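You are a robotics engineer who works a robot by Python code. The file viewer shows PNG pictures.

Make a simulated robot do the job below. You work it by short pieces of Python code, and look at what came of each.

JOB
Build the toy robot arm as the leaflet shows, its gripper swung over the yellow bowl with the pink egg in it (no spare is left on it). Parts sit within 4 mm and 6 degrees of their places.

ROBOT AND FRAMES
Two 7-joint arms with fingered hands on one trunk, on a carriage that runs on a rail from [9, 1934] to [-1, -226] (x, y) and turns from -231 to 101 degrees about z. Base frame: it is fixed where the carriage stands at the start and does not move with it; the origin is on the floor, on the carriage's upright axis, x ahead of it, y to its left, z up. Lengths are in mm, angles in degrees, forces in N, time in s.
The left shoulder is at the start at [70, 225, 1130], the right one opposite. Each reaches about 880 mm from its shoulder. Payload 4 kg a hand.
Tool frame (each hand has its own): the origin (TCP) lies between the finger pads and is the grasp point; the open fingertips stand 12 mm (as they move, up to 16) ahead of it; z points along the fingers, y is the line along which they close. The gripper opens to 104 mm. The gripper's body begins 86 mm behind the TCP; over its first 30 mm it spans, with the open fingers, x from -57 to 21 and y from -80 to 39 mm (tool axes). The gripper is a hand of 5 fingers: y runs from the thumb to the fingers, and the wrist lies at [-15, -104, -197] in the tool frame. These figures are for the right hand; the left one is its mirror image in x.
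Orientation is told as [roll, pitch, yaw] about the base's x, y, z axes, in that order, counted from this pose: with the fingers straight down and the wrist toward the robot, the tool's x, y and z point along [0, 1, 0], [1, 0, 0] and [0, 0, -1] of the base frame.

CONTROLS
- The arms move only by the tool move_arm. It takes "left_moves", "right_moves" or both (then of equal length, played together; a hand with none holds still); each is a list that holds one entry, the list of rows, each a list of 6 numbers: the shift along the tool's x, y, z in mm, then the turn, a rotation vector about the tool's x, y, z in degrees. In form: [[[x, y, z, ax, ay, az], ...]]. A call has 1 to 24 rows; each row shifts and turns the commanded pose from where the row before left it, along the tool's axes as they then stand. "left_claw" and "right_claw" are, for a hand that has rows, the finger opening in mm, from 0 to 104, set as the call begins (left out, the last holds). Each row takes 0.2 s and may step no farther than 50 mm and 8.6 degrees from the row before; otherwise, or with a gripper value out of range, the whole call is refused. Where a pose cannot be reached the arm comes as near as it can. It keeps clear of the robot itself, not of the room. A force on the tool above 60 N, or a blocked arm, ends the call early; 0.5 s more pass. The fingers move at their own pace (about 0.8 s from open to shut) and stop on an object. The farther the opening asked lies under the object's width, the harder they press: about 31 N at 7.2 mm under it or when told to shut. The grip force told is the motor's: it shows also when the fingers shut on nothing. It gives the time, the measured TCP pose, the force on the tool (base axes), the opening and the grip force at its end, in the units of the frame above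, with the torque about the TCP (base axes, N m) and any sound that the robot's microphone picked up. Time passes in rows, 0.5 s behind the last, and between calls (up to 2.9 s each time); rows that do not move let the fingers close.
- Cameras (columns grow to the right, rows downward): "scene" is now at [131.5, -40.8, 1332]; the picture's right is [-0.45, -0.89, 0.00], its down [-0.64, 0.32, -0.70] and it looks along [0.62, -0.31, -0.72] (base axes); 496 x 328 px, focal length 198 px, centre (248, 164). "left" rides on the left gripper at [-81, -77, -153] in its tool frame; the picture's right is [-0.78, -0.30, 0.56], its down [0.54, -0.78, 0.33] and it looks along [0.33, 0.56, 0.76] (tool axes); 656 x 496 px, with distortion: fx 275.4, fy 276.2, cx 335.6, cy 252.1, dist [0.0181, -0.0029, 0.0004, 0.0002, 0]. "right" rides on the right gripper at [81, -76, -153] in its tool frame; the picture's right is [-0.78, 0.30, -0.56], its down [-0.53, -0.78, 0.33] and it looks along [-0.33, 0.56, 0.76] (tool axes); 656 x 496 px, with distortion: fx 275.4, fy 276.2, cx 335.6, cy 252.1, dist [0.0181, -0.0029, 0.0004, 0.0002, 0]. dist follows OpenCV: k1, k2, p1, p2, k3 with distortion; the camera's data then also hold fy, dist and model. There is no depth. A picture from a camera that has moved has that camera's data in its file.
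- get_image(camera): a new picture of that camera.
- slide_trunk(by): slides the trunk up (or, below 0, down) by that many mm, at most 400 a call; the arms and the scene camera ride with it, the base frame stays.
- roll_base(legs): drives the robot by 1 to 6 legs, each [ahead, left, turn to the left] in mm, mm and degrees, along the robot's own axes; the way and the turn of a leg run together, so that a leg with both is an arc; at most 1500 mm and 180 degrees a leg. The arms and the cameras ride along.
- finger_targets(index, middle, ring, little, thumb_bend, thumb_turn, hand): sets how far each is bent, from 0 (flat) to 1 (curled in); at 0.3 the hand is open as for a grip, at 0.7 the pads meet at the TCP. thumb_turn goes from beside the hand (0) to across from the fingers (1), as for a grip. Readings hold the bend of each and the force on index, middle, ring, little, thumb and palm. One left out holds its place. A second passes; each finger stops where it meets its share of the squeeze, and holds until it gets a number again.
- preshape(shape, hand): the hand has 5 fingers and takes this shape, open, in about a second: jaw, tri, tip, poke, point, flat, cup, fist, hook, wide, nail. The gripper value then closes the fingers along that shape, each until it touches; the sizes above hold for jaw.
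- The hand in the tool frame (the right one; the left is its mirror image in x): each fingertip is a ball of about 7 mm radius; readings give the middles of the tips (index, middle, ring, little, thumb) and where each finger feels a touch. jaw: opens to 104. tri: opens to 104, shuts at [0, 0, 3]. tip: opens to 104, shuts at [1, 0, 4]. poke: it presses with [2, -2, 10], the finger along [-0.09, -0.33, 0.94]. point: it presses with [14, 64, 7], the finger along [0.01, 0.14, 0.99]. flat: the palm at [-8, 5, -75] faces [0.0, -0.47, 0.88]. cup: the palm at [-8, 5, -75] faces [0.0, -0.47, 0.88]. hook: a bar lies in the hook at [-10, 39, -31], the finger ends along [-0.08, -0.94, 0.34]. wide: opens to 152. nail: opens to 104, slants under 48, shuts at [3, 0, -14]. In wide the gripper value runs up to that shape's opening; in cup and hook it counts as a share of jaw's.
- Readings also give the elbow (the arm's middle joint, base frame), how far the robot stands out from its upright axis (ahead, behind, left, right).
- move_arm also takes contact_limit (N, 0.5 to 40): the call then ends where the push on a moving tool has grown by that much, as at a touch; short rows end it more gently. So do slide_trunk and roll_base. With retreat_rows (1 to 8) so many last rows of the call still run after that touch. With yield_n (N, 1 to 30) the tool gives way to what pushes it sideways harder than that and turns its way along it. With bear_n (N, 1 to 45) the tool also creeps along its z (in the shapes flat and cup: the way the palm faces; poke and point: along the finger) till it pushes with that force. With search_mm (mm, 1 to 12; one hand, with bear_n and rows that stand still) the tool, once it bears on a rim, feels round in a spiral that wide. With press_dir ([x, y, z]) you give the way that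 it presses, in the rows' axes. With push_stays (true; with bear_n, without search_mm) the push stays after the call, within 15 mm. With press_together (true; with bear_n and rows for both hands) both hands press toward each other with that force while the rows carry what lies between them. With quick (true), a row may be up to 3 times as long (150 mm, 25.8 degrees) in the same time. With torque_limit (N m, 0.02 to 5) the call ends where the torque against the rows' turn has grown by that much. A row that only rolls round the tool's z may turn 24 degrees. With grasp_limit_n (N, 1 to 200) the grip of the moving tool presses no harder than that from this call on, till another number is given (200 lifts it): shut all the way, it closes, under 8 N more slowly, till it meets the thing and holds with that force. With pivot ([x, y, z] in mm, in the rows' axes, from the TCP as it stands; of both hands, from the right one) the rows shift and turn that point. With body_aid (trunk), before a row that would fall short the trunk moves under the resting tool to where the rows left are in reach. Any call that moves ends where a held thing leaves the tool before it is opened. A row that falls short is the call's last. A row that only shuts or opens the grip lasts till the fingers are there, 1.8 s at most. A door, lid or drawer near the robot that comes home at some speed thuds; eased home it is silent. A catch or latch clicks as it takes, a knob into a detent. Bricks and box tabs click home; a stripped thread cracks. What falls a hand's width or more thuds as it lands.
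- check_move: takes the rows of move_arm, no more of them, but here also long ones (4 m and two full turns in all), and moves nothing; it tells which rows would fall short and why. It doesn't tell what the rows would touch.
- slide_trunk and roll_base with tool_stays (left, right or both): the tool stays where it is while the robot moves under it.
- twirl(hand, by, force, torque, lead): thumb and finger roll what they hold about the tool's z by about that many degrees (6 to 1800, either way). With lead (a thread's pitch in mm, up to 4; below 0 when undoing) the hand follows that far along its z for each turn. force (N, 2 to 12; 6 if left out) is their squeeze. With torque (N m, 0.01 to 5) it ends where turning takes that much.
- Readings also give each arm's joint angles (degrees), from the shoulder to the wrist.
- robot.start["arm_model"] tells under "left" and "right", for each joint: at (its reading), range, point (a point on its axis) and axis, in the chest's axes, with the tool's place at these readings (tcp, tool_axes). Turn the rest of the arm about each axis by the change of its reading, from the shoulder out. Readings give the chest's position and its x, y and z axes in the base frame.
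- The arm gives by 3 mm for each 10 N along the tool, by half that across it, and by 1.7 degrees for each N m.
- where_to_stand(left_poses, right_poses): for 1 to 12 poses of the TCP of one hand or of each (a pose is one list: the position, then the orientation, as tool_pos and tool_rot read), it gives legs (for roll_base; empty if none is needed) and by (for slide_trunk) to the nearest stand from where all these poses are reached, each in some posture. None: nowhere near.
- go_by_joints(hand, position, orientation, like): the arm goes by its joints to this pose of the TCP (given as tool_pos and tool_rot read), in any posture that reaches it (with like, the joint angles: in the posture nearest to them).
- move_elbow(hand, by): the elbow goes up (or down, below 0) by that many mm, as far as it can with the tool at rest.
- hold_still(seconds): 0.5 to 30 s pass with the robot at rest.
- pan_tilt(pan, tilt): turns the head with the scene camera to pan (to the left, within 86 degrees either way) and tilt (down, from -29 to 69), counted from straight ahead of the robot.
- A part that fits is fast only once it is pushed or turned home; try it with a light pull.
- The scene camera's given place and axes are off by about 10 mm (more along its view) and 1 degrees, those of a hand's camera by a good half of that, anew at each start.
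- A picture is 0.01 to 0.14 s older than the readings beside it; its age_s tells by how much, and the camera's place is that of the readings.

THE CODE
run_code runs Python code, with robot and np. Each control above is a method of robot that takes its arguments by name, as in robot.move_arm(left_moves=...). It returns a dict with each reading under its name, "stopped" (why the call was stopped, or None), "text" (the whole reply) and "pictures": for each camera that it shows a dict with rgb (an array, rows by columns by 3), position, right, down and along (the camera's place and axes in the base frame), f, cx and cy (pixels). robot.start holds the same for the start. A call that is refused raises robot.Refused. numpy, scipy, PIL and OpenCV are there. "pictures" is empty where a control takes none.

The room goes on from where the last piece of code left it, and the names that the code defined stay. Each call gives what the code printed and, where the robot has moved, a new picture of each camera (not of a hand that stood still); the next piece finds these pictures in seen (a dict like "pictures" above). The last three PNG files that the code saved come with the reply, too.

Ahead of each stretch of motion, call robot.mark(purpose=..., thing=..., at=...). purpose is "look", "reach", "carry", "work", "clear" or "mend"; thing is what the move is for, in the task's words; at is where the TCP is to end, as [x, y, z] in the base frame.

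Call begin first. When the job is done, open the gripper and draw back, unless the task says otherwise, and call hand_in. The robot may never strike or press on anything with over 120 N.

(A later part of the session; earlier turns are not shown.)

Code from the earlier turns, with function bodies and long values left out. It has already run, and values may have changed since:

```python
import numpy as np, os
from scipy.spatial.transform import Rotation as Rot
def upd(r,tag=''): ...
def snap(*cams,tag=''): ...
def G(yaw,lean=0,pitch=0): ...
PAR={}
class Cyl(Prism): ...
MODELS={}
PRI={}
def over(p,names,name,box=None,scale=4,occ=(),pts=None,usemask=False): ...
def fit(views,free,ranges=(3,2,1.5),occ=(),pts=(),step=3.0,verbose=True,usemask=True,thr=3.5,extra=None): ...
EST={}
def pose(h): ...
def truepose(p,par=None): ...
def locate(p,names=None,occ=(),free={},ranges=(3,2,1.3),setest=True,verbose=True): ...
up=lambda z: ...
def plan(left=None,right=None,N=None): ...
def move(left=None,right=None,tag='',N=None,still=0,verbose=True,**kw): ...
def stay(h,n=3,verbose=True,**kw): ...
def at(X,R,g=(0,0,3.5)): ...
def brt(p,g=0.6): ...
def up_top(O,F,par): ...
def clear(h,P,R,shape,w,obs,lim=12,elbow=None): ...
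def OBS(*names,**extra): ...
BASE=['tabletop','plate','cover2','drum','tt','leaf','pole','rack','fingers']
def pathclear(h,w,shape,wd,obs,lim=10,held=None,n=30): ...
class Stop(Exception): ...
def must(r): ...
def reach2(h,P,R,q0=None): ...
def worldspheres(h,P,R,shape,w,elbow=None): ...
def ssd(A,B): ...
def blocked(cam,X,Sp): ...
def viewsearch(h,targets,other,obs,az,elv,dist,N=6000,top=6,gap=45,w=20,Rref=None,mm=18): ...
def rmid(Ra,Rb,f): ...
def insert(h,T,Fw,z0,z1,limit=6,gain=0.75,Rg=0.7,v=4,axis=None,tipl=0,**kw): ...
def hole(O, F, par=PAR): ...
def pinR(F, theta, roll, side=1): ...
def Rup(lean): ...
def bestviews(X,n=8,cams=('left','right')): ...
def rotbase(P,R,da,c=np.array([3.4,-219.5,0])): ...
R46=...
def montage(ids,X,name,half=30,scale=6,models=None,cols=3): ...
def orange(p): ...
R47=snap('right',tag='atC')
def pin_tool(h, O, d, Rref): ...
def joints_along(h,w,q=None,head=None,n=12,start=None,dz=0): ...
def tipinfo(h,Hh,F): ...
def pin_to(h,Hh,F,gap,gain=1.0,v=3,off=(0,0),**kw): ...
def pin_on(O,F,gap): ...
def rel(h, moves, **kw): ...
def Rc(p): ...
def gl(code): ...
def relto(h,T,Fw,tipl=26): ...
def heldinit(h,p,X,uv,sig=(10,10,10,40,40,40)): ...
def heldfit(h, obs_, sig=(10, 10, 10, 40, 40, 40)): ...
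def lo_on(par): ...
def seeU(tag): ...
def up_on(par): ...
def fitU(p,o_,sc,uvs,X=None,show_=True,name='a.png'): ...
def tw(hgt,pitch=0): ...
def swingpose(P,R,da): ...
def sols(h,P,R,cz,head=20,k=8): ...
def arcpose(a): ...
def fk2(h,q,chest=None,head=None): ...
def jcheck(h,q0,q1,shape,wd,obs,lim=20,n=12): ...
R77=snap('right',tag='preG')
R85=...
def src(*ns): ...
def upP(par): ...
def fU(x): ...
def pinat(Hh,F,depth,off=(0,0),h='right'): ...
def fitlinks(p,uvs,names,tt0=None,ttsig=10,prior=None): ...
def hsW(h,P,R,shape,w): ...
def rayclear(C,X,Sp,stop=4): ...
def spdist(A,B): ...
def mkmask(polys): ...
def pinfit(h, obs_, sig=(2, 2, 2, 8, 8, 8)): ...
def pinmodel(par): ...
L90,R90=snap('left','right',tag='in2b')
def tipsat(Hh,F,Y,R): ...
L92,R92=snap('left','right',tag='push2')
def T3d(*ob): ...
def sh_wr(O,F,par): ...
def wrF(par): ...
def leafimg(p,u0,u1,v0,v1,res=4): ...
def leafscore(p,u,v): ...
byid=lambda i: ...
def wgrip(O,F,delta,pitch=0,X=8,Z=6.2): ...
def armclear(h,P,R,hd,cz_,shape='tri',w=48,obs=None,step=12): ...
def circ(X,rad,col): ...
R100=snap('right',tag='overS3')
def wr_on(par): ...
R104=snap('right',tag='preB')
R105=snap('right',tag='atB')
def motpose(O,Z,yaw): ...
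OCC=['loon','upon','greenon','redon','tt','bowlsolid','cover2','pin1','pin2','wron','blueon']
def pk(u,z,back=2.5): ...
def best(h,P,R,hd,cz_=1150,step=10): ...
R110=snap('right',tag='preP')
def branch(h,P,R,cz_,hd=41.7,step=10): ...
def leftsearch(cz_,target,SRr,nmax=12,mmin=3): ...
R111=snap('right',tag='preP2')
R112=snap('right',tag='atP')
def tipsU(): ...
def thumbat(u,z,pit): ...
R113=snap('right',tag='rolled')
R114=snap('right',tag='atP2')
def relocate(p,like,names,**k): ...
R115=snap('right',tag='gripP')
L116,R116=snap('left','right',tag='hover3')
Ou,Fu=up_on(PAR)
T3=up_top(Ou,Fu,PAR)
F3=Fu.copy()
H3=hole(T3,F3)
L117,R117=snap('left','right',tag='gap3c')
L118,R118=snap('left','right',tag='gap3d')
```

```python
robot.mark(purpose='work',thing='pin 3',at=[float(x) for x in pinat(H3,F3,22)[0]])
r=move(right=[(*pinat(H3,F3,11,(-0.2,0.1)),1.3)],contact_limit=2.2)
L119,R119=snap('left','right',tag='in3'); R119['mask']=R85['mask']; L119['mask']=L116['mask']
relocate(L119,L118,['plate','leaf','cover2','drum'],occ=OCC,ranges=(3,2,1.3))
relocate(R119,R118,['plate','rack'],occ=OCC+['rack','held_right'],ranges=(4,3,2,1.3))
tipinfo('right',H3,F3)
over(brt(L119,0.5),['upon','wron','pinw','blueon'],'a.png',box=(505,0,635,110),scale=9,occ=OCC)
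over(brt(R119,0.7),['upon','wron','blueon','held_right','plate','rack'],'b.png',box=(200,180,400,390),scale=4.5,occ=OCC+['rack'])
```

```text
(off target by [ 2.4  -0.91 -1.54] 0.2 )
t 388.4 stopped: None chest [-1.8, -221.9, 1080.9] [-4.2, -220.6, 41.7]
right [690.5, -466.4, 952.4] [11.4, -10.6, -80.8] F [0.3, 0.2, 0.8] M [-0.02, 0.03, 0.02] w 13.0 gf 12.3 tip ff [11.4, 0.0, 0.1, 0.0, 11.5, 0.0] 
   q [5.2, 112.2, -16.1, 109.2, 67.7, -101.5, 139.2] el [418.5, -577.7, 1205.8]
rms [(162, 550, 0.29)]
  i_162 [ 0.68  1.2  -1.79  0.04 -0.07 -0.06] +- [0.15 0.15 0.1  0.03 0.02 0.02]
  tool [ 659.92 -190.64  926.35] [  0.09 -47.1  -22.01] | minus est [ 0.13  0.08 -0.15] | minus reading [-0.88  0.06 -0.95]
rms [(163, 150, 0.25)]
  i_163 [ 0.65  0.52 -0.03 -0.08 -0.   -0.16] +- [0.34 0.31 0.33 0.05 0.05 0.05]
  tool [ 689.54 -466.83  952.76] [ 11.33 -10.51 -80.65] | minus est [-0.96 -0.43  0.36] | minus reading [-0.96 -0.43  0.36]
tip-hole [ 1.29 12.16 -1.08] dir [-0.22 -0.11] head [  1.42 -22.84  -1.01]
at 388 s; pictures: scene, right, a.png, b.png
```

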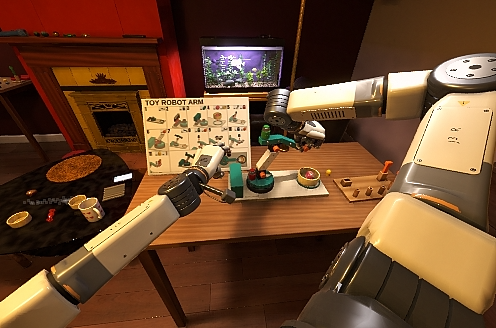

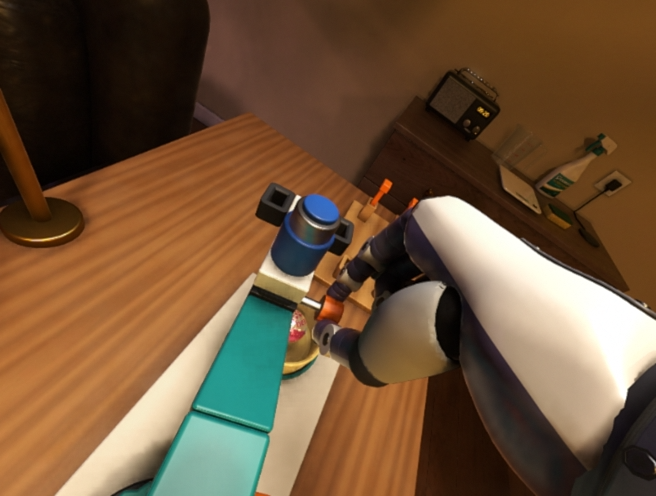

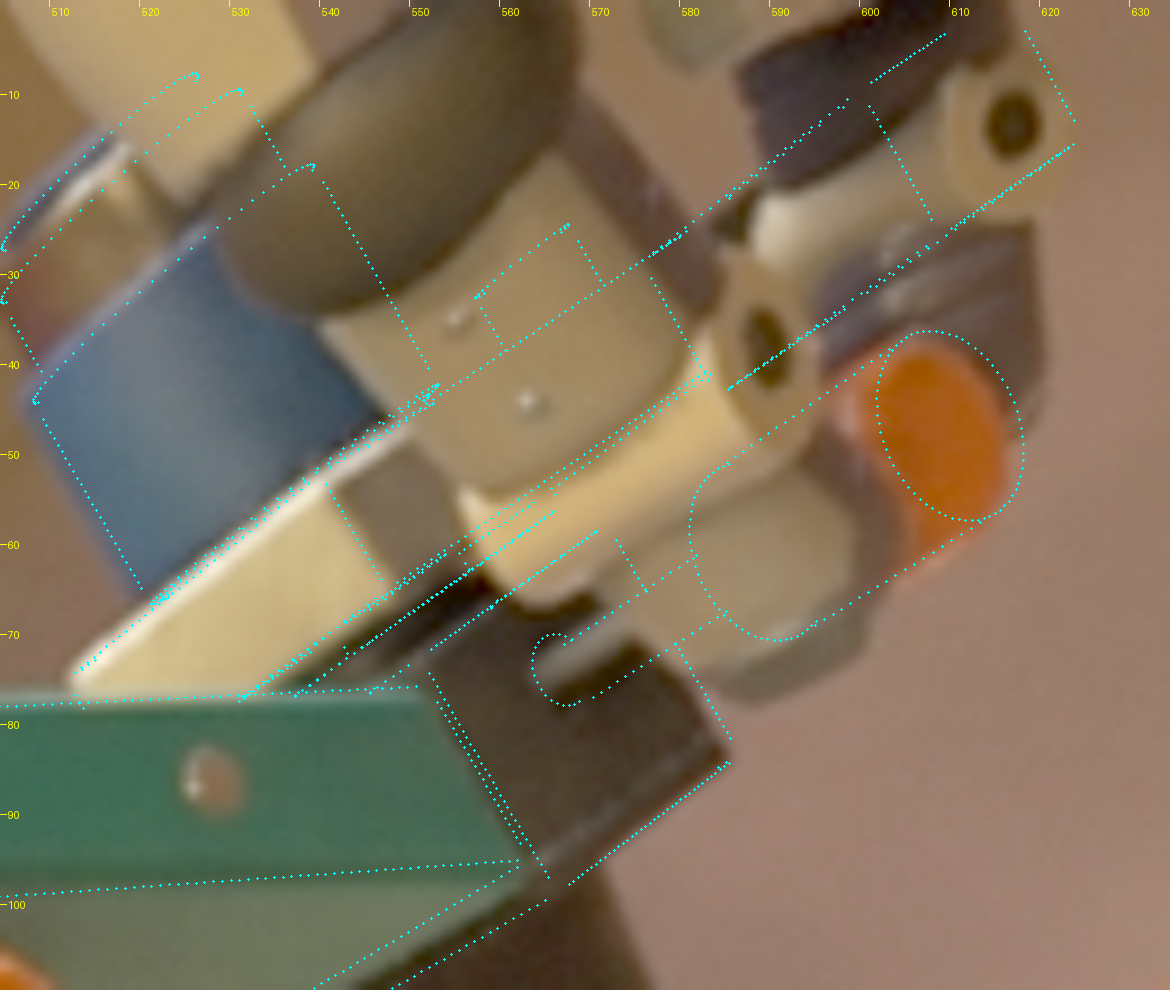

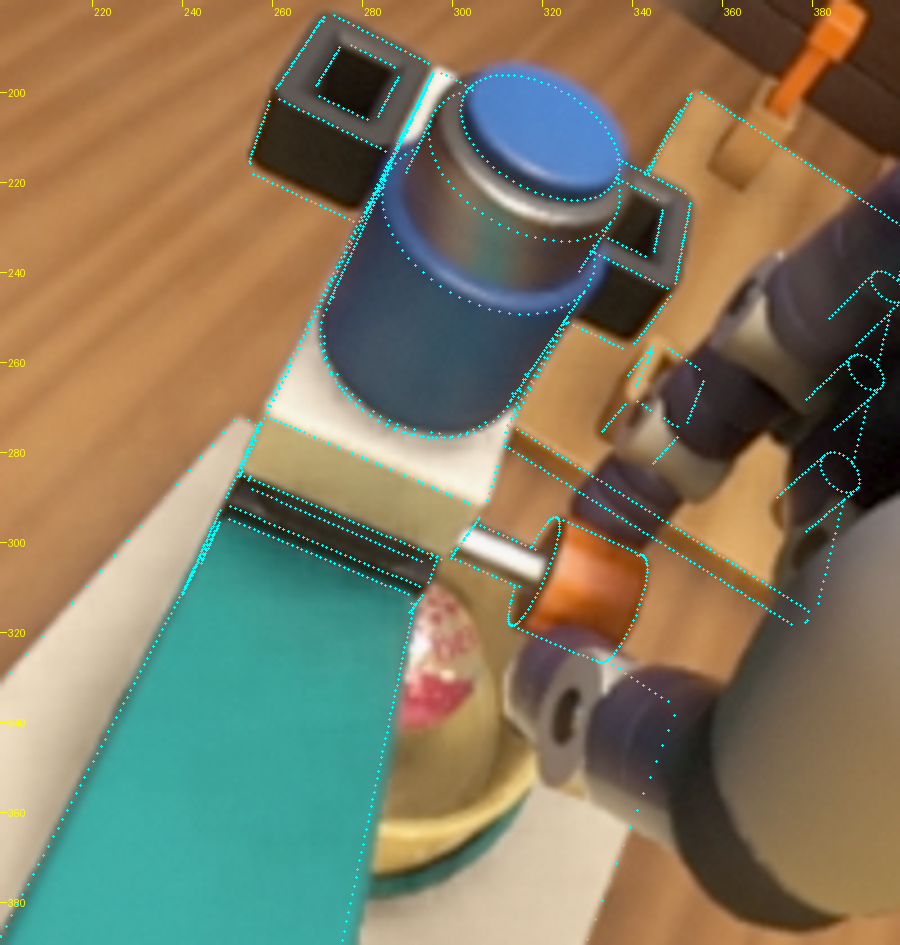

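```python
r=move(right=[(*pinat(H3,F3,16,(0.4,-0.2)),1.3,0),(*pinat(H3,F3,27.8,(0.4,-0.2)),1.3)],contact_limit=2.2)
L120,R120=snap('left','right',tag='in3b'); R120['mask']=R85['mask']; L120['mask']=L116['mask']
relocate(L120,L119,['plate','leaf','cover2','drum'],occ=OCC,ranges=(3,2,1.3))
relocate(R120,R119,['plate','rack'],occ=OCC+['rack','held_right'],ranges=(4,3,2,1.3))
tipinfo('right',H3,F3)
over(brt(L120,0.5),['upon','wron','pinw','blueon'],'a.png',box=(505,0,635,110),scale=9,occ=OCC)
over(brt(R120,0.7),['upon','wron','blueon','held_right','plate','rack'],'b.png',box=(220,180,420,390),scale=4.5,occ=OCC+['rack'])
```

```text
t 391.4 stopped: None chest [-2.0, -221.9, 1083.2] [-4.2, -220.5, 41.7]
right [703.1, -462.4, 953.1] [11.6, -10.3, -81.3] F [0.4, 0.1, 0.2] M [-0.03, -0.02, -0.01] w 13.0 gf 12.3 tip ff [11.5, 0.1, 0.0, 0.1, 11.8, 0.1] 
   q [-0.6, 113.5, -12.4, 105.8, 69.4, -98.9, 139.2] el [425.3, -566.8, 1218.0]
rms [(164, 542, 0.28)]
  i_164 [ 0.69  1.17 -1.86  0.05 -0.08 -0.06] +- [0.15 0.15 0.1  0.03 0.02 0.02]
  tool [ 659.76 -190.57  926.52] [  0.09 -47.12 -22.01] | minus est [-0.16  0.07  0.16] | minus reading [-1.04  0.03 -0.78]
rms [(165, 107, 0.27)]
  i_165 [ 0.79  0.15 -0.38 -0.1   0.05 -0.11] +- [0.35 0.32 0.35 0.05 0.05 0.05]
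  tool [ 703.12 -463.81  954.03] [ 11.45 -10.22 -81.11] | minus est [-0.93 -1.16  0.77] | minus reading [ 0.02 -1.41  0.93]
tip-hole [ 1.16 26.06  0.49] dir [0.21 0.04] head [ 1.03 -8.94  0.46]
at 391 s; pictures: scene, right, a.png, b.png
```

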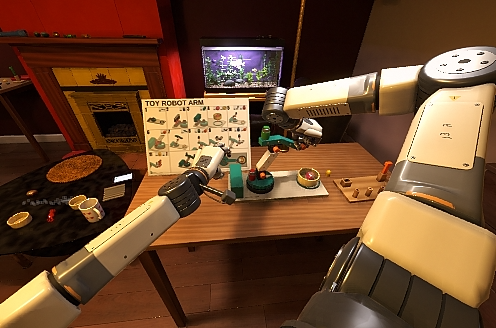

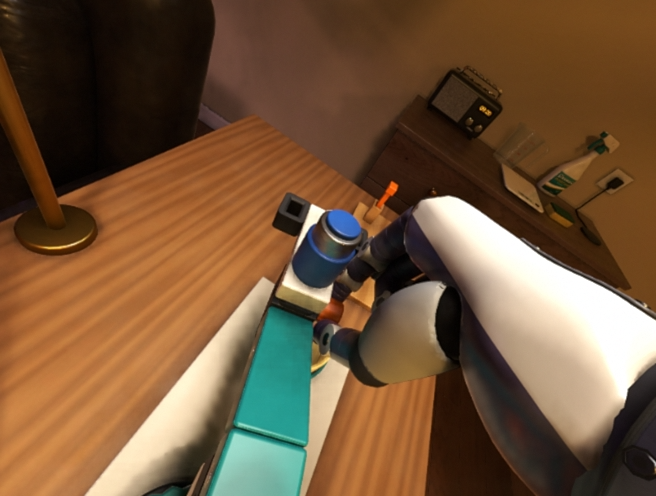

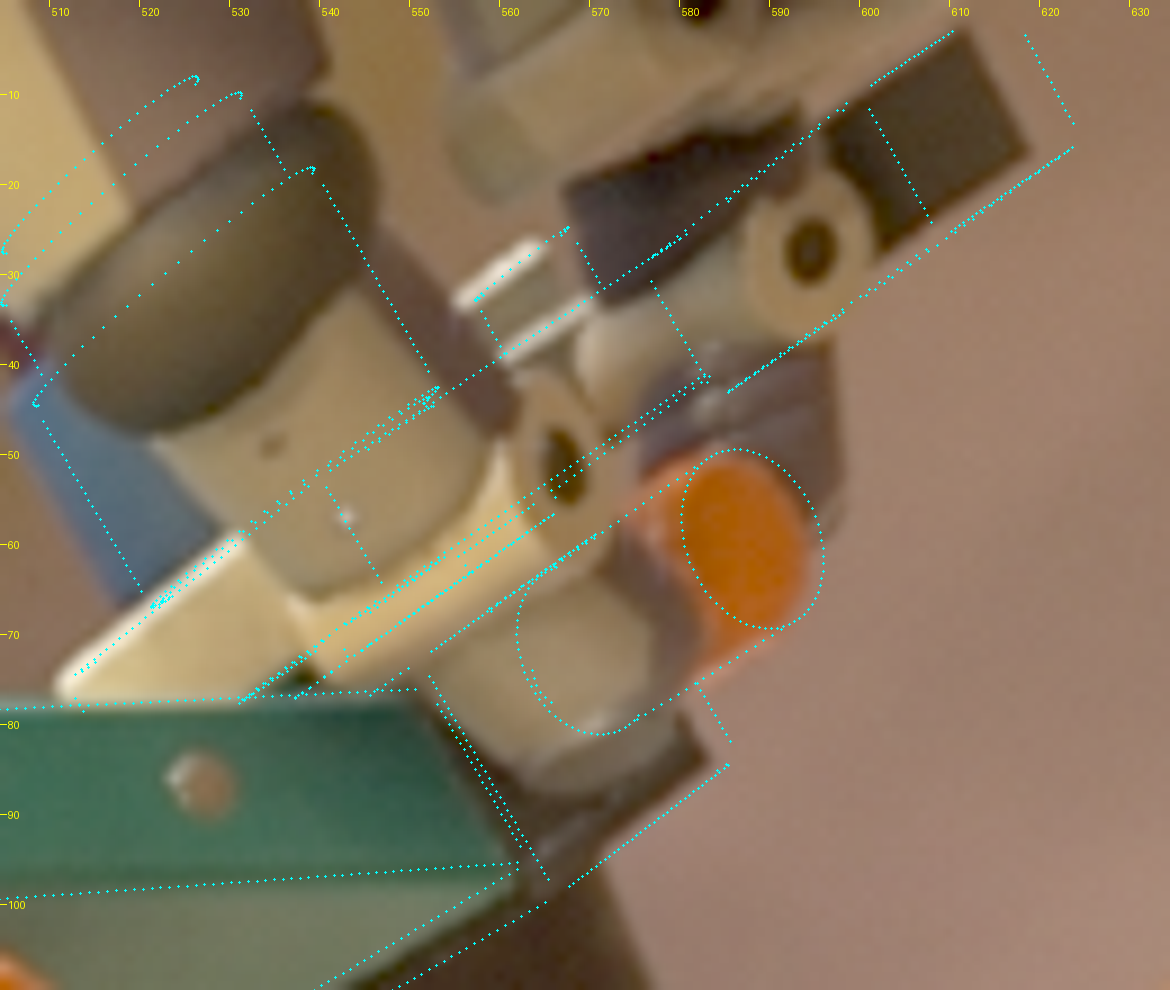

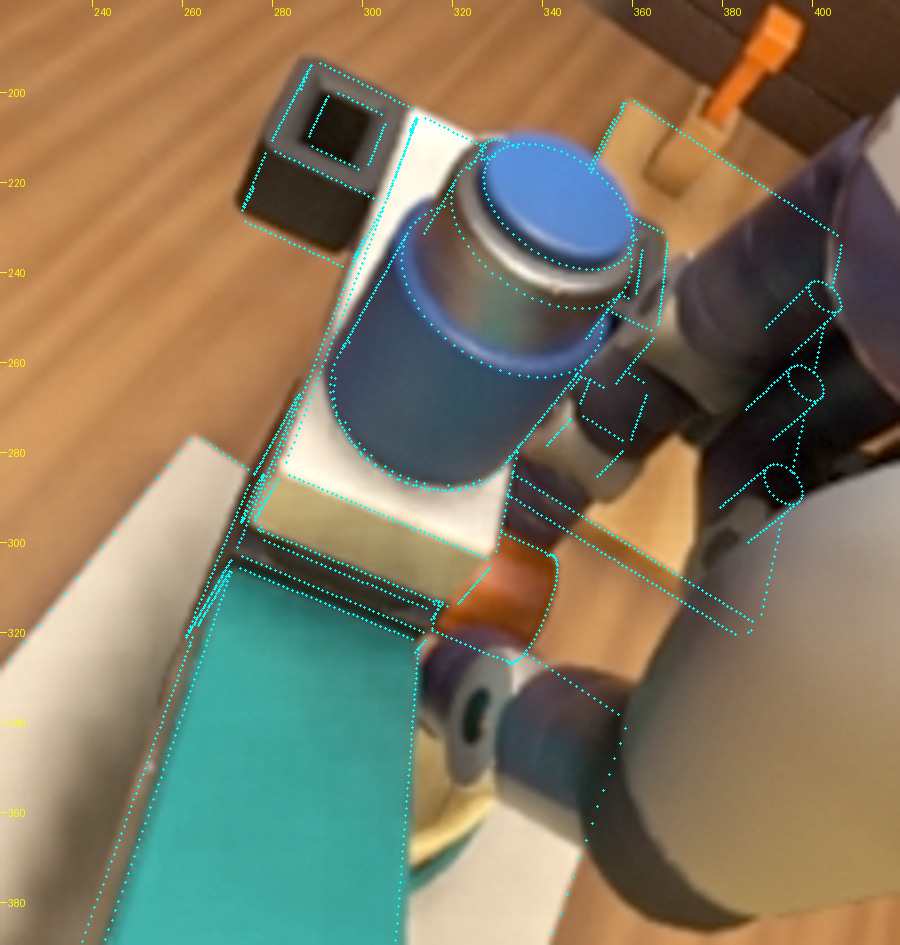

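```python
fit([(L120,['upon','wron']),(R120,['upon','wron','blueon'])],{'loT':[2,3],'upT':[1,2,3],'wrT':[1,2,3]},ranges=(3,2,1.3),occ=OCC+['rack'],step=2)
Ou,Fu=up_on(PAR); T3=up_top(Ou,Fu,PAR); F3=Fu.copy(); H3=hole(T3,F3); tipinfo('right',H3,F3)
obsP=OBS(*BASE,'loon','upon','greenon','redon','bowlsolid','pin2','wron','blueon','knob')
gt=np.array([0.8,-1.2,3.5]); Rp=pinR(F3,68,-10,1); P,R=pose('right')
w=[(P-F3[:,1]*8,R,3,4),(tipsat(H3,F3,-31,Rp)-up(1),Rp,5)]
pathclear('right',w,'tip',22,obsP,8); print(clear('right',tipsat(H3,F3,-21,Rp),Rp,'tip',0,obsP,20))
joints_along('right',w,n=3)
```

```text
rms [(164, 409, 0.51), (165, 713, 0.42)]
  loT [ 0.99  0.86 -1.54 -1.35] +- [0.19 0.46]
  upT [-1.46  0.84  1.45  1.59] +- [0.03 0.21 0.47]
  wrT [ 0.88  0.38 -0.69  0.35] +- [0.06 0.13 0.09]
tip-hole [ 1.35 24.95 -0.3 ] dir [ 0.98 -0.74] head [  0.75 -10.04   0.15]
path: [(4.7, ('thumb', 'upon'), 0), (5.6, ('index', 'wron'), 0), (6.7, ('index', 'upon'), 0)]
[(13.0, 'index', 'wron'), (13.6, 'index', 'upon'), (13.8, 'thumb', 'upon'), (18.2, 'thumb', 'wron')]
[ 694. -466.  954.] [  3. 115. -17. 108.  70. -97. 141.] [ 415. -567. 1224.] 419
[ 689. -467.  952.] [  9. 118. -25. 113.  68. -91. 145.] [ 398. -575. 1236.] 396
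[ 684. -469.  950.] [ 13. 121. -32. 118.  65. -85. 150.] [ 382. -580. 1248.] 373
at 391 s; pictures: none, as the robot has not moved
```

```python
robot.mark(purpose='work',thing='pin 3: push the head home',at=[float(x) for x in tipsat(H3,F3,-21,Rp)])
stay('right',2,right_claw=22)
must(move(right=w))
L121,R121=snap('left','right',tag='rel3'); R121['mask']=R47['mask']; L121['mask']=L116['mask']
relocate(L121,L120,['plate','leaf','cover2','drum'],occ=OCC,ranges=(3,2,1.3))
relocate(R121,R120,['plate','rack'],occ=OCC+['rack'],ranges=(5,3,2,1.3))
fit([(L121,['upon','wron']),(R121,['upon','wron','blueon'])],{'loT':[2,3],'upT':[1,2,3],'wrT':[1,2,3]},ranges=(3,2,1.3),occ=OCC+['rack'],step=2)
Ou,Fu=up_on(PAR); T3=up_top(Ou,Fu,PAR); F3=Fu.copy(); H3=hole(T3,F3); print(H3)
PAR['pin3']=np.array([3.]); MODELS['pin3']=lambda par: pin_on(up_top(*up_on(par),par),up_on(par)[1],par['pin3'][0]-0.4)
over(brt(L121,0.5),['upon','wron','pin3','blueon'],'a.png',box=(505,0,635,110),scale=9,occ=OCC)
over(brt(R121,0.7),['upon','wron','blueon','pin3','plate','rack'],'b.png',box=(200,170,420,390),scale=4.5,occ=OCC+['rack'])
```

```text
t 393.2 stopped: None chest [-2.1, -221.9, 1083.2] [-4.2, -220.5, 41.7]
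right [703.1, -462.6, 953.3] [11.7, -10.3, -81.3] F [0.7, -0.2, 0.0] M [-0.03, 0.05, 0.0] w 20.5 gf 0.1 tip ff [0.0, 0.0, 0.1, 0.1, 0.0, 0.0] 
   q [-0.5, 113.5, -12.4, 105.8, 69.4, -98.9, 139.2] el [425.3, -566.8, 1218.0]
   tips [[0.2, 17.7, 4.0], [-8.2, -4.7, -47.6], [0.7, -18.8, 2.6]]
t 395.7 stopped: None chest [-2.0, -221.9, 1083.2] [-4.2, -220.5, 41.7]
right [685.1, -468.7, 950.3] [22.1, -8.2, -78.1] F [-0.3, 0.5, -0.6] M [-0.02, -0.01, 0.02] w 20.5 gf 0.0 tip ff [0.0, 0.0, 0.0, 0.0, 0.0, 0.1] 
   q [16.1, 117.6, -31.3, 118.3, 62.7, -88.9, 149.1] el [382.0, -593.1, 1230.9]
rms [(166, 546, 0.29)]
  i_166 [ 0.63  1.14 -1.92  0.05 -0.07 -0.06] +- [0.15 0.15 0.1  0.03 0.02 0.02]
  tool [ 659.81 -190.61  926.45] [  0.07 -47.11 -22.01] | minus est [ 0.05 -0.04 -0.06] | minus reading [-0.99 -0.01 -0.85]
rms [(167, 82, 0.21)]
  i_167 [ 1.22  0.24 -0.23 -0.05  0.22 -0.07] +- [0.35 0.38 0.44 0.05 0.05 0.05]
  tool [ 684.45 -468.61  950.12] [ 21.91  -8.27 -78.24] | minus est [-0.    0.09 -0.13] | minus reading [-0.65  0.09 -0.18]
rms [(166, 466, 0.49), (167, 583, 0.47)]
  loT [ 0.99  0.86 -1.92 -1.87] +- [0.16 0.36]
  upT [-1.46  1.05  1.99  1.77] +- [0.03 0.21 0.37]
  wrT [ 0.88  1.31 -0.71  0.56] +- [0.06 0.14 0.13]
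[ 715.88 -461.12  947.64]
at 396 s; pictures: scene, right, a.png, b.png
```

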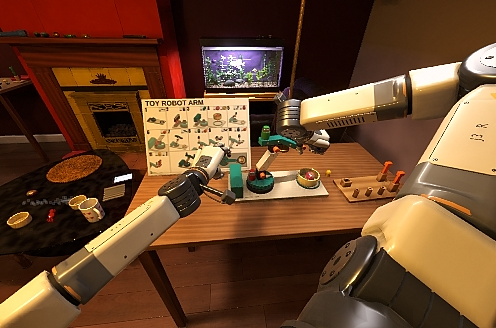

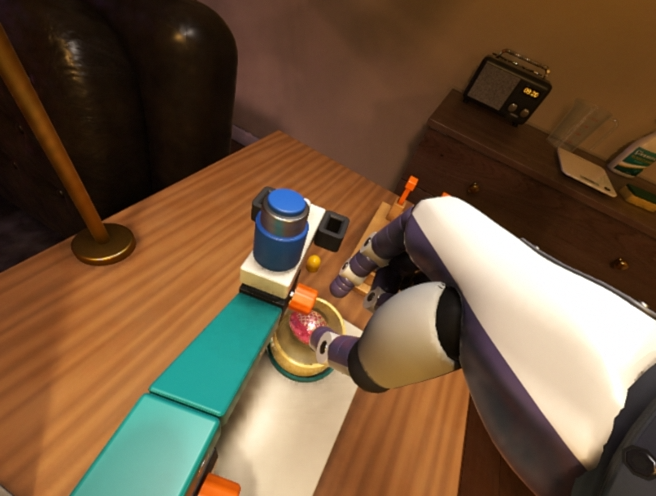

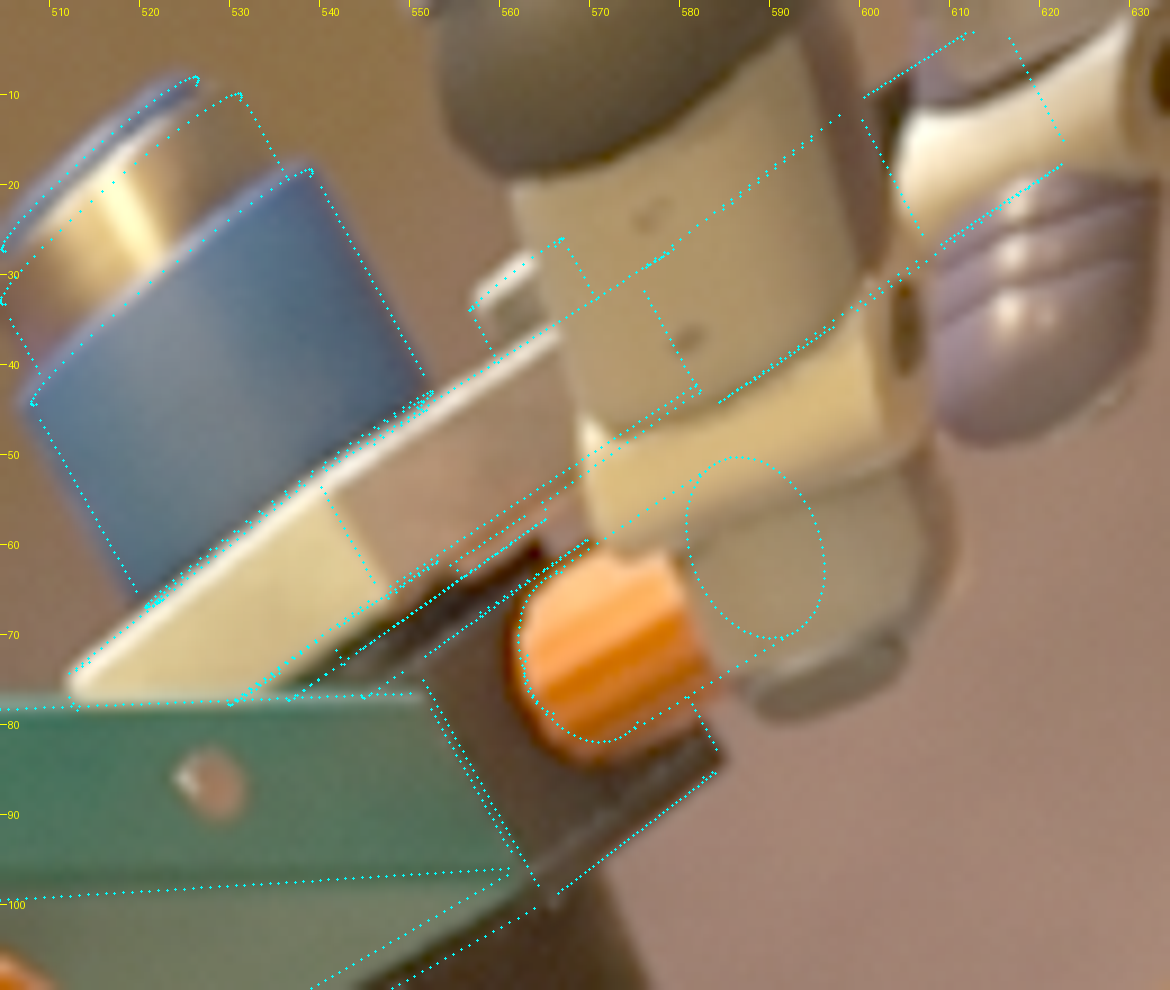

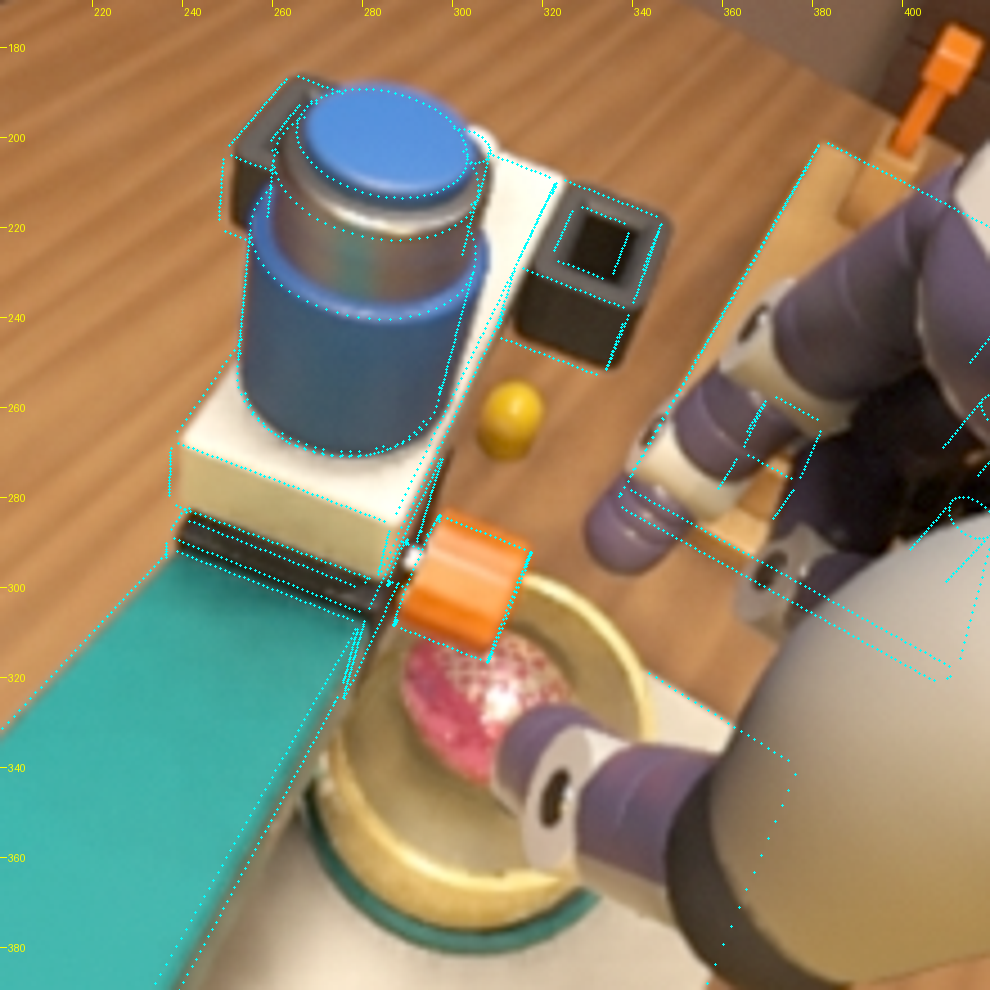

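```python
w=[(tipsat(H3,F3,-29.5,Rp)-up(1),Rp,0.6,0),(tipsat(H3,F3,-20.0,Rp)-up(1),Rp,1.2)]
r=move(right=w,right_claw=0,contact_limit=2.5)
L122,R122=snap('left','right',tag='push3'); R122['mask']=R85['mask']; L122['mask']=L116['mask']
relocate(L122,L121,['plate','leaf','cover2','drum'],occ=OCC,ranges=(3,2,1.3))
relocate(R122,R121,['plate','rack'],occ=OCC+['rack'],ranges=(5,3,2,1.3))
PAR['pin3']=np.array([0.])
over(brt(L122,0.5),['upon','wron','pin3','blueon'],'a.png',box=(505,0,635,110),scale=9,occ=OCC)
over(brt(R122,0.7),['upon','wron','blueon','pin3','plate','rack'],'b.png',box=(240,200,400,360),scale=6,occ=OCC+['rack'])
print(F3.T@(pose('right')[0]+pose('right')[1]@gt-H3))
```

```text
t 399.1 stopped: None chest [-2.2, -221.9, 1083.2] [-4.2, -220.5, 41.7]
right [693.0, -465.1, 949.0] [22.2, -8.2, -77.7] F [-0.2, 0.6, 0.5] M [0.0, -0.04, 0.02] w 0.2 gf 12.1 tip ff [0.0, 0.0, 0.0, 0.1, 0.1, 0.0] 
   q [15.0, 116.5, -29.9, 116.6, 62.2, -88.9, 147.8] el [389.8, -589.2, 1224.2]
rms [(168, 545, 0.28)]
  i_168 [ 0.66  1.14 -1.79  0.05 -0.07 -0.06] +- [0.15 0.15 0.1  0.03 0.02 0.02]
  tool [ 659.65 -190.58  926.57] [  0.09 -47.12 -22.01] | minus est [-0.17  0.03  0.11] | minus reading [-0.95  0.02 -0.93]
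rms [(169, 53, 0.27)]
  i_169 [ 0.86  0.49 -0.3  -0.11  0.12 -0.09] +- [0.36 0.38 0.42 0.05 0.05 0.05]
  tool [ 693.46 -465.78  950.46] [ 21.9   -8.17 -77.76] | minus est [-0.4   0.04  1.04] | minus reading [ 0.46 -0.68  1.46]
[ -0.71 -20.86  -0.26]
at 399 s; pictures: scene, right, a.png, b.png
```

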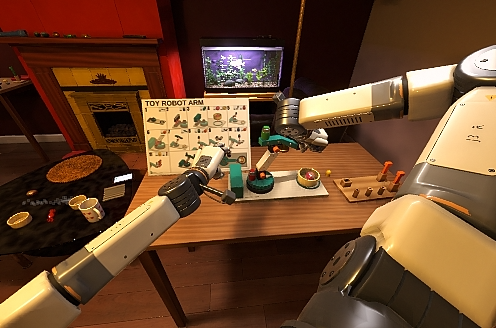

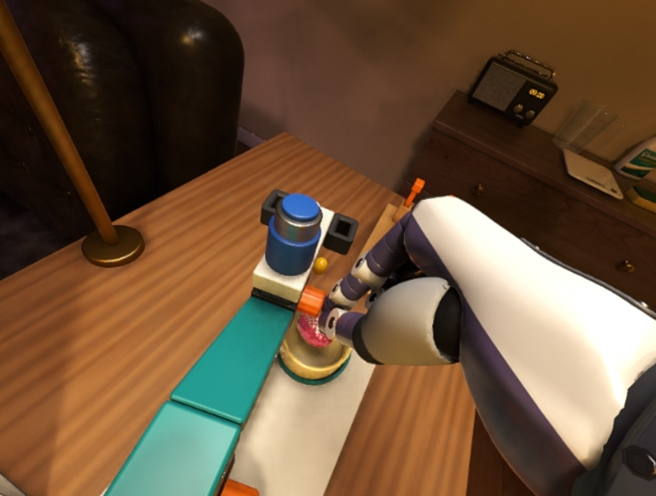

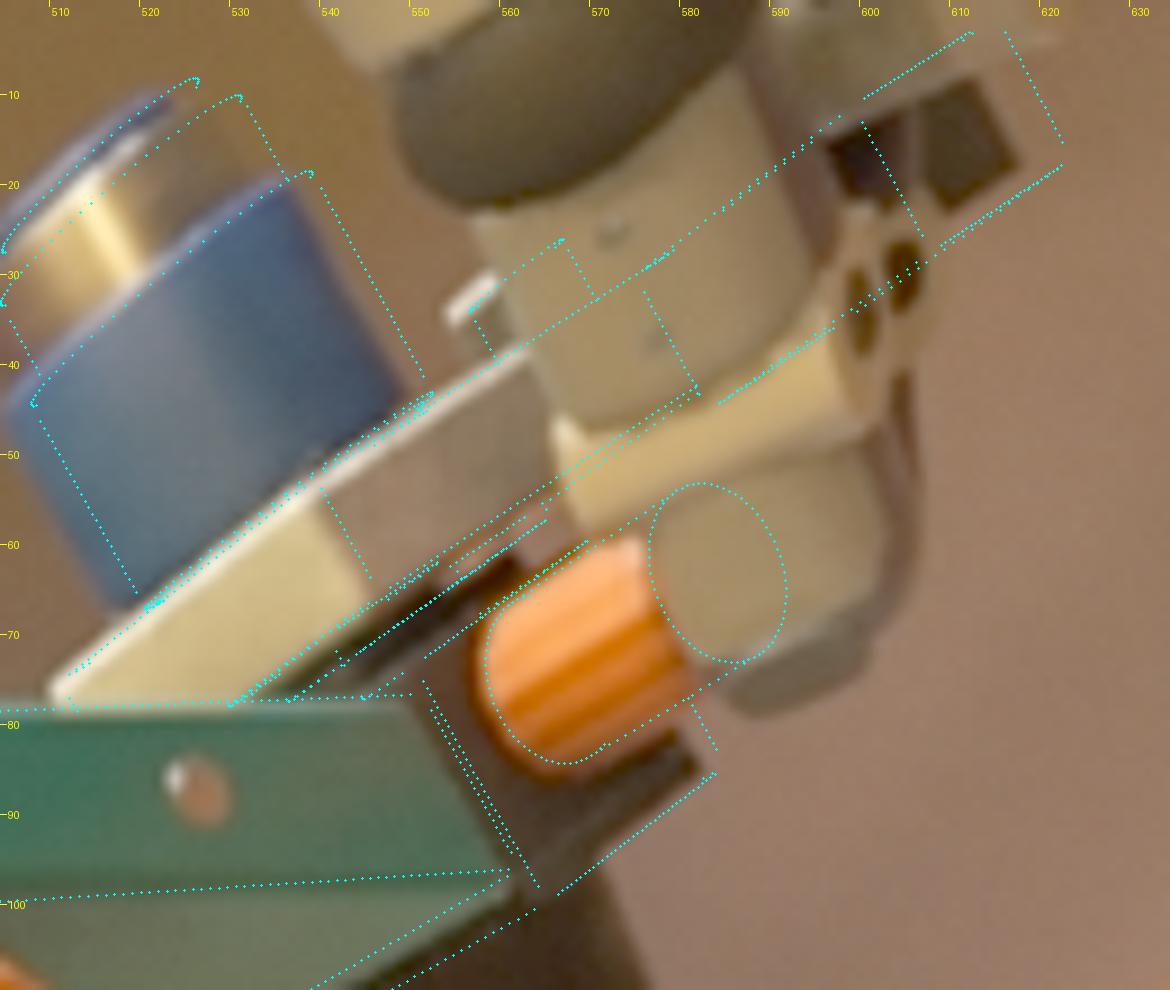

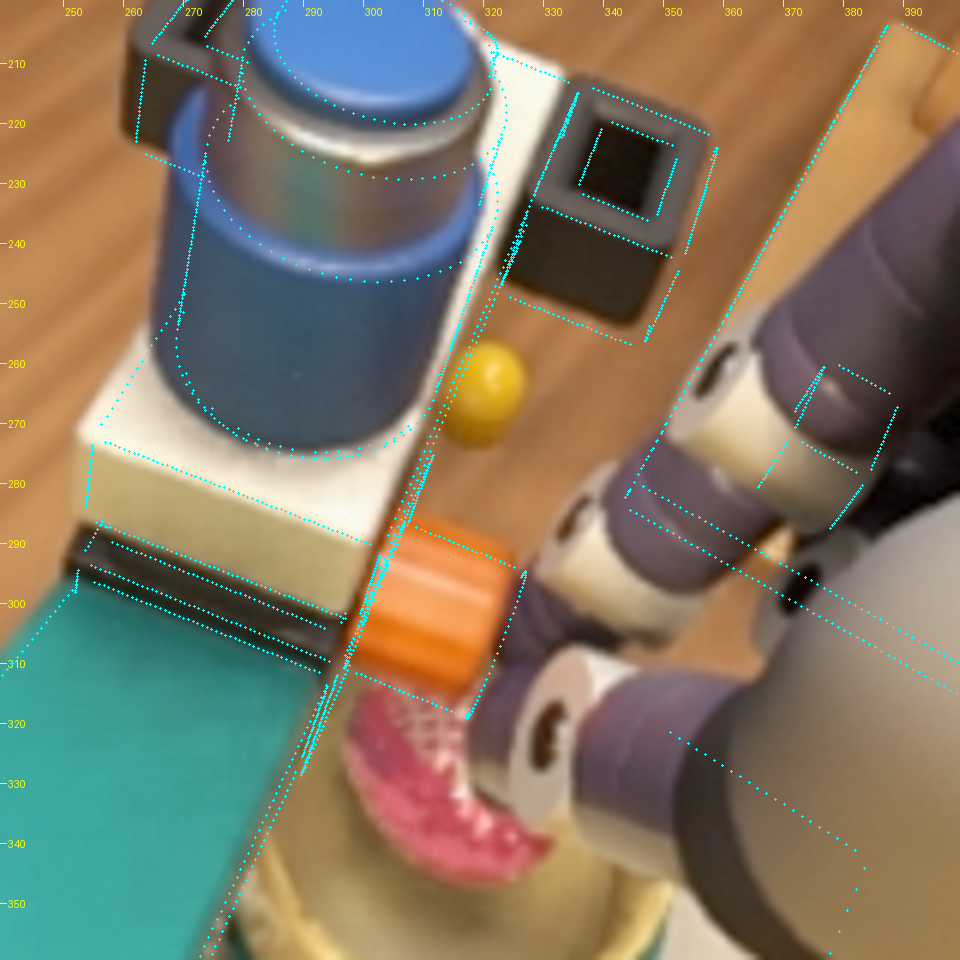

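```python
PAR['knobm']=np.array([747.4,-614.2,8.6,16.,9.])
def sh_knob(O,F,par):
    k=par['knobm']; out=[Cyl(O,F,k[2],0,k[3],skip=('top',))]
    for a_ in (25,50,72): out.append(Cyl(O,F,k[2]*np.cos(np.radians(a_)),k[3],k[3]+k[4]*np.sin(np.radians(a_)),skip=('bot','side')))
    return out
MODELS['knobF']=lambda par: sh_knob(np.array([par['knobm'][0],par['knobm'][1],779.3]),np.eye(3),par)
XK=np.array([747.4,-614.2,791.])
print([b for b in bestviews(XK)])
fit([(p,['knob']) for p in (R104,R105,R110,R111,R112,R113,R114,R115,R90,R92,R100)],{'knobm':[0,1,2]},ranges=(2,1.3),occ=['knob'],step=1.2)
montage([116,R115['id'],R113['id'],R90['id'],R92['id'],R121['id']],XK,'a.png',half=26,scale=8,cols=3,models=['knobF'])
```

```text
[(67, 328, 90, 'right', 'overS2', [247, 391]), (67, 328, 92, 'right', 'overS2b', [247, 391]), (86, 416, 24, 'right', 'in3', [345, 152]), (154, 176, 145, 'right', 'atB', [259, 386]), (154, 176, 146, 'right', 'gripB', [259, 387]), (188, 218, 144, 'right', 'preB', [245, 387]), (194, 254, 47, 'right', 'overbowl', [318, 488]), (195, 196, 155, 'right', 'gripP', [303, 253])]
rms [(144, 34, 0.56), (145, 45, 0.4), (150, 36, 0.24), (151, 35, 0.26), (152, 36, 0.28), (153, 45, 0.22), (154, 52, 0.25), (155, 45, 0.26), (127, 34, 0.33), (130, 29, 0.47), (140, 24, 0.41)]
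  knobm [ 747.59 -614.96    9.18   16.      9.  ] +- [0.04 0.05 0.04]
at 399 s; pictures: a.png
```

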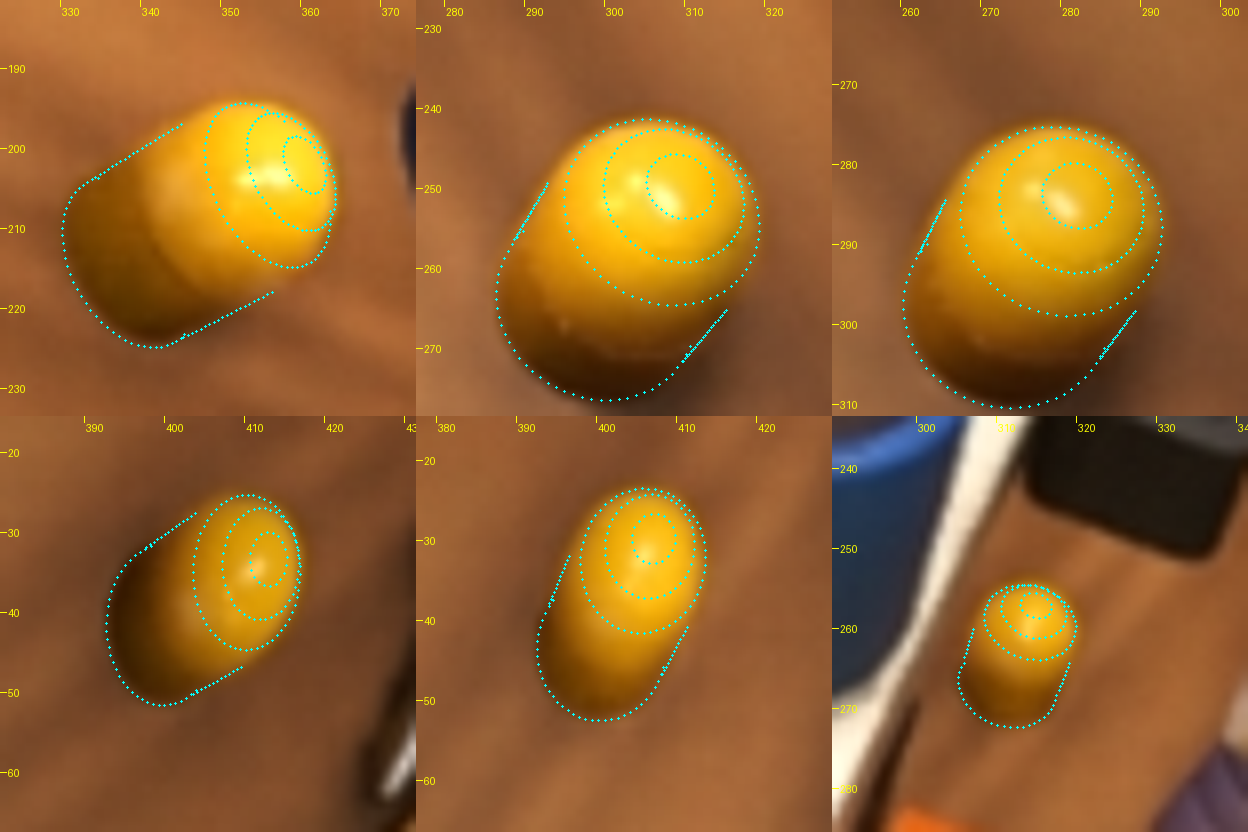

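```python
PAR['knobm'][3:]=[12,13]
obsP=OBS(*BASE,'loon','upon','greenon','redon','bowlsolid','pin2','wron','blueon','pin3')
OCC=['loon','upon','greenon','redon','tt','bowlsolid','cover2','pin1','pin2','wron','blueon','pin3']
XK=np.array([747.6,-615.0,779.3+11.3]); RK=G(8,4,3); PK=at(XK,RK,(0,-1.3,3.5))
print(clear('right',PK,RK,'tri',36,obsP,40),clear('right',PK+up(55),RK,'tri',104,obsP,40)); branch('right',PK,RK,1083,step=20)
P,R=pose('right')
w=[(P-F3[:,1]*22,R,8,12),(np.array([672,-545,950.]),rmid(R,RK,0.4),36,40),(np.array([730,-612,890.]),rmid(R,RK,0.9),36,30),(PK+up(55),RK,20)]
pathclear('right',w,'tip',0,obsP,40,n=40)
q_=joints_along('right',w+[(PK,RK,10)],n=12); print(len(plan(None,w)['right']))
```

```text
[(1.8, 'middle', 'tabletop'), (3.0, 'index', 'tabletop'), (5.3, 'thumb', 'tabletop'), (9.2, 'thumb', 'rack'), (32.5, 'cam', 'wron'), (35.4, 'index', 'plate'), (37.3, 'ring', 'tabletop')] [(29.4, 'thumb', 'rack')]
L 562
    32 [373, -564, 887] [-8, 52, 63, 70, 48, -83, -21]
    41 [351, -606, 925] [-25, 57, 60, 70, 63, -73, -14]
    14 [351, -606, 925] [155, 123, -120, 70, 63, -73, -14]
    26 [341, -636, 976] [136, 117, -120, 70, 77, -62, -9]
    21 [341, -636, 976] [-44, 63, 60, 70, 77, -62, -9]
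    32 [342, -650, 1035] [112, 112, -115, 70, 92, -50, -8]
    38 [355, -648, 1093] [81, 108, -102, 70, 111, -38, -11]
    26 [379, -628, 1145] [44, 108, -83, 70, 137, -28, -23]
path: [(1.1, ('index', 'pin3'), 0), (1.5, ('thumb', 'pin3'), 0), (15.0, ('index', 'wron'), 0), (15.3, ('index', 'upon'), 0), (15.7, ('thumb', 'upon'), 0), (20.2, ('thumb', 'wron'), 0), (24.3, ('index', 'blueon'), 0), (24.7, ('middle', 'wron'), 0), (31.2, ('thumb', 'blueon'), 0), (34.1, ('middle', 'pin3'), 0), (38.6, ('ring', 'wron'), 0)]
[ 684. -468.  950.] [ 16. 119. -32. 118.  63. -87. 149.] [ 382. -587. 1236.] 373
[ 672. -478.  950.] [ 20. 123. -38. 121.  63. -82. 147.] [ 362. -591. 1251.] 359
[ 672. -507.  950.] [ 26. 130. -50. 122.  60. -65. 133.] [ 321. -598. 1274.] 357
[ 675. -535.  947.] [ 29. 134. -59. 119.  60. -48. 117.] [ 295. -601. 1285.] 372
[ 686. -559.  936.] [ 27. 136. -65. 112.  66. -30.  98.] [ 294. -595. 1292.] 404
[ 703. -581.  918.] [ 34. 130. -70. 102.  85. -25.  61.] [ 300. -619. 1256.] 449
[ 721. -601.  899.] [ 51. 122. -76.  89. 102. -34.  22.] [ 307. -649. 1189.] 498
[ 738. -613.  872.] [ 60. 115. -81.  78. 111. -40.  -1.] [ 331. -651. 1148.] 538
[ 748. -615.  842.] [ 63. 110. -86.  72. 116. -40. -12.] [ 350. -645. 1130.] 557
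[ 749. -615.  823.] [ 65. 109. -90.  71. 117. -38. -13.] [ 355. -644. 1122.] 560
[ 749. -615.  804.] [ 68. 108. -94.  70. 118. -36. -14.] [ 359. -643. 1114.] 563
[ 749. -615.  794.] [ 69. 107. -96.  70. 118. -35. -14.] [ 361. -642. 1110.] 564
17
at 399 s; pictures: none, as the robot has not moved
```

```python
robot.mark(purpose='reach',thing='yellow knob',at=[float(x) for x in PK])
must(move(right=w))
r=robot.preshape(shape='tri',hand='right'); upd(r)
R123,L123=snap('right','left',tag='preK'); R123['mask']=R77['mask']|R46['mask']; L123['mask']=L116['mask']
relocate(R123,R113,['plate','knobF','rack'],occ=OCC+['knobF','fingers','rack'],ranges=(4,3,2,1.3))
over(R123,['plate','rack','knobF','bowlon','wron'],'a.png',box=(0,0,656,496),scale=2,occ=OCC+['rack'],usemask=True)
relocate(L123,L122,['plate','leaf','cover2','drum'],occ=OCC,ranges=(3,2,1.3))
over(brt(L123,0.5),['upon','wron','pin3','blueon'],'b.png',box=(495,0,635,110),scale=9,occ=OCC)
```

```text
t 403.4 stopped: None chest [-2.1, -221.9, 1082.9] [-4.1, -220.5, 41.7]
right [751.2, -615.5, 848.5] [4.2, 3.1, 8.5] F [-0.3, 0.3, -0.7] M [0.0, 0.02, 0.01] w 0.2 gf 11.5 tip ff [0.1, 0.0, 0.0, 0.0, 0.0, 0.0] 
   q [56.3, 110.2, -81.1, 71.2, 120.8, -39.7, -13.6] el [353.5, -641.6, 1139.6]
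rms [(170, 302, 0.33)]
  i_170 [ 1.15  0.6  -1.51 -0.11 -0.01  0.06] +- [0.22 0.25 0.19 0.06 0.06 0.03]
  tool [ 751.2 -616.5  848.2] [4.08 3.03 8.37] | minus est [ 1.26 -1.29 -0.61] | minus reading [ 0.  -0.8 -0.4]
rms [(171, 545, 0.28)]
  i_171 [ 0.67  1.19 -1.84  0.04 -0.07 -0.07] +- [0.15 0.15 0.1  0.03 0.02 0.02]
  tool [ 659.78 -190.68  926.48] [  0.08 -47.11 -22.01] | minus est [ 0.14 -0.1  -0.08] | minus reading [-0.92  0.02 -0.92]
at 405 s; pictures: scene, right, a.png, b.png
```

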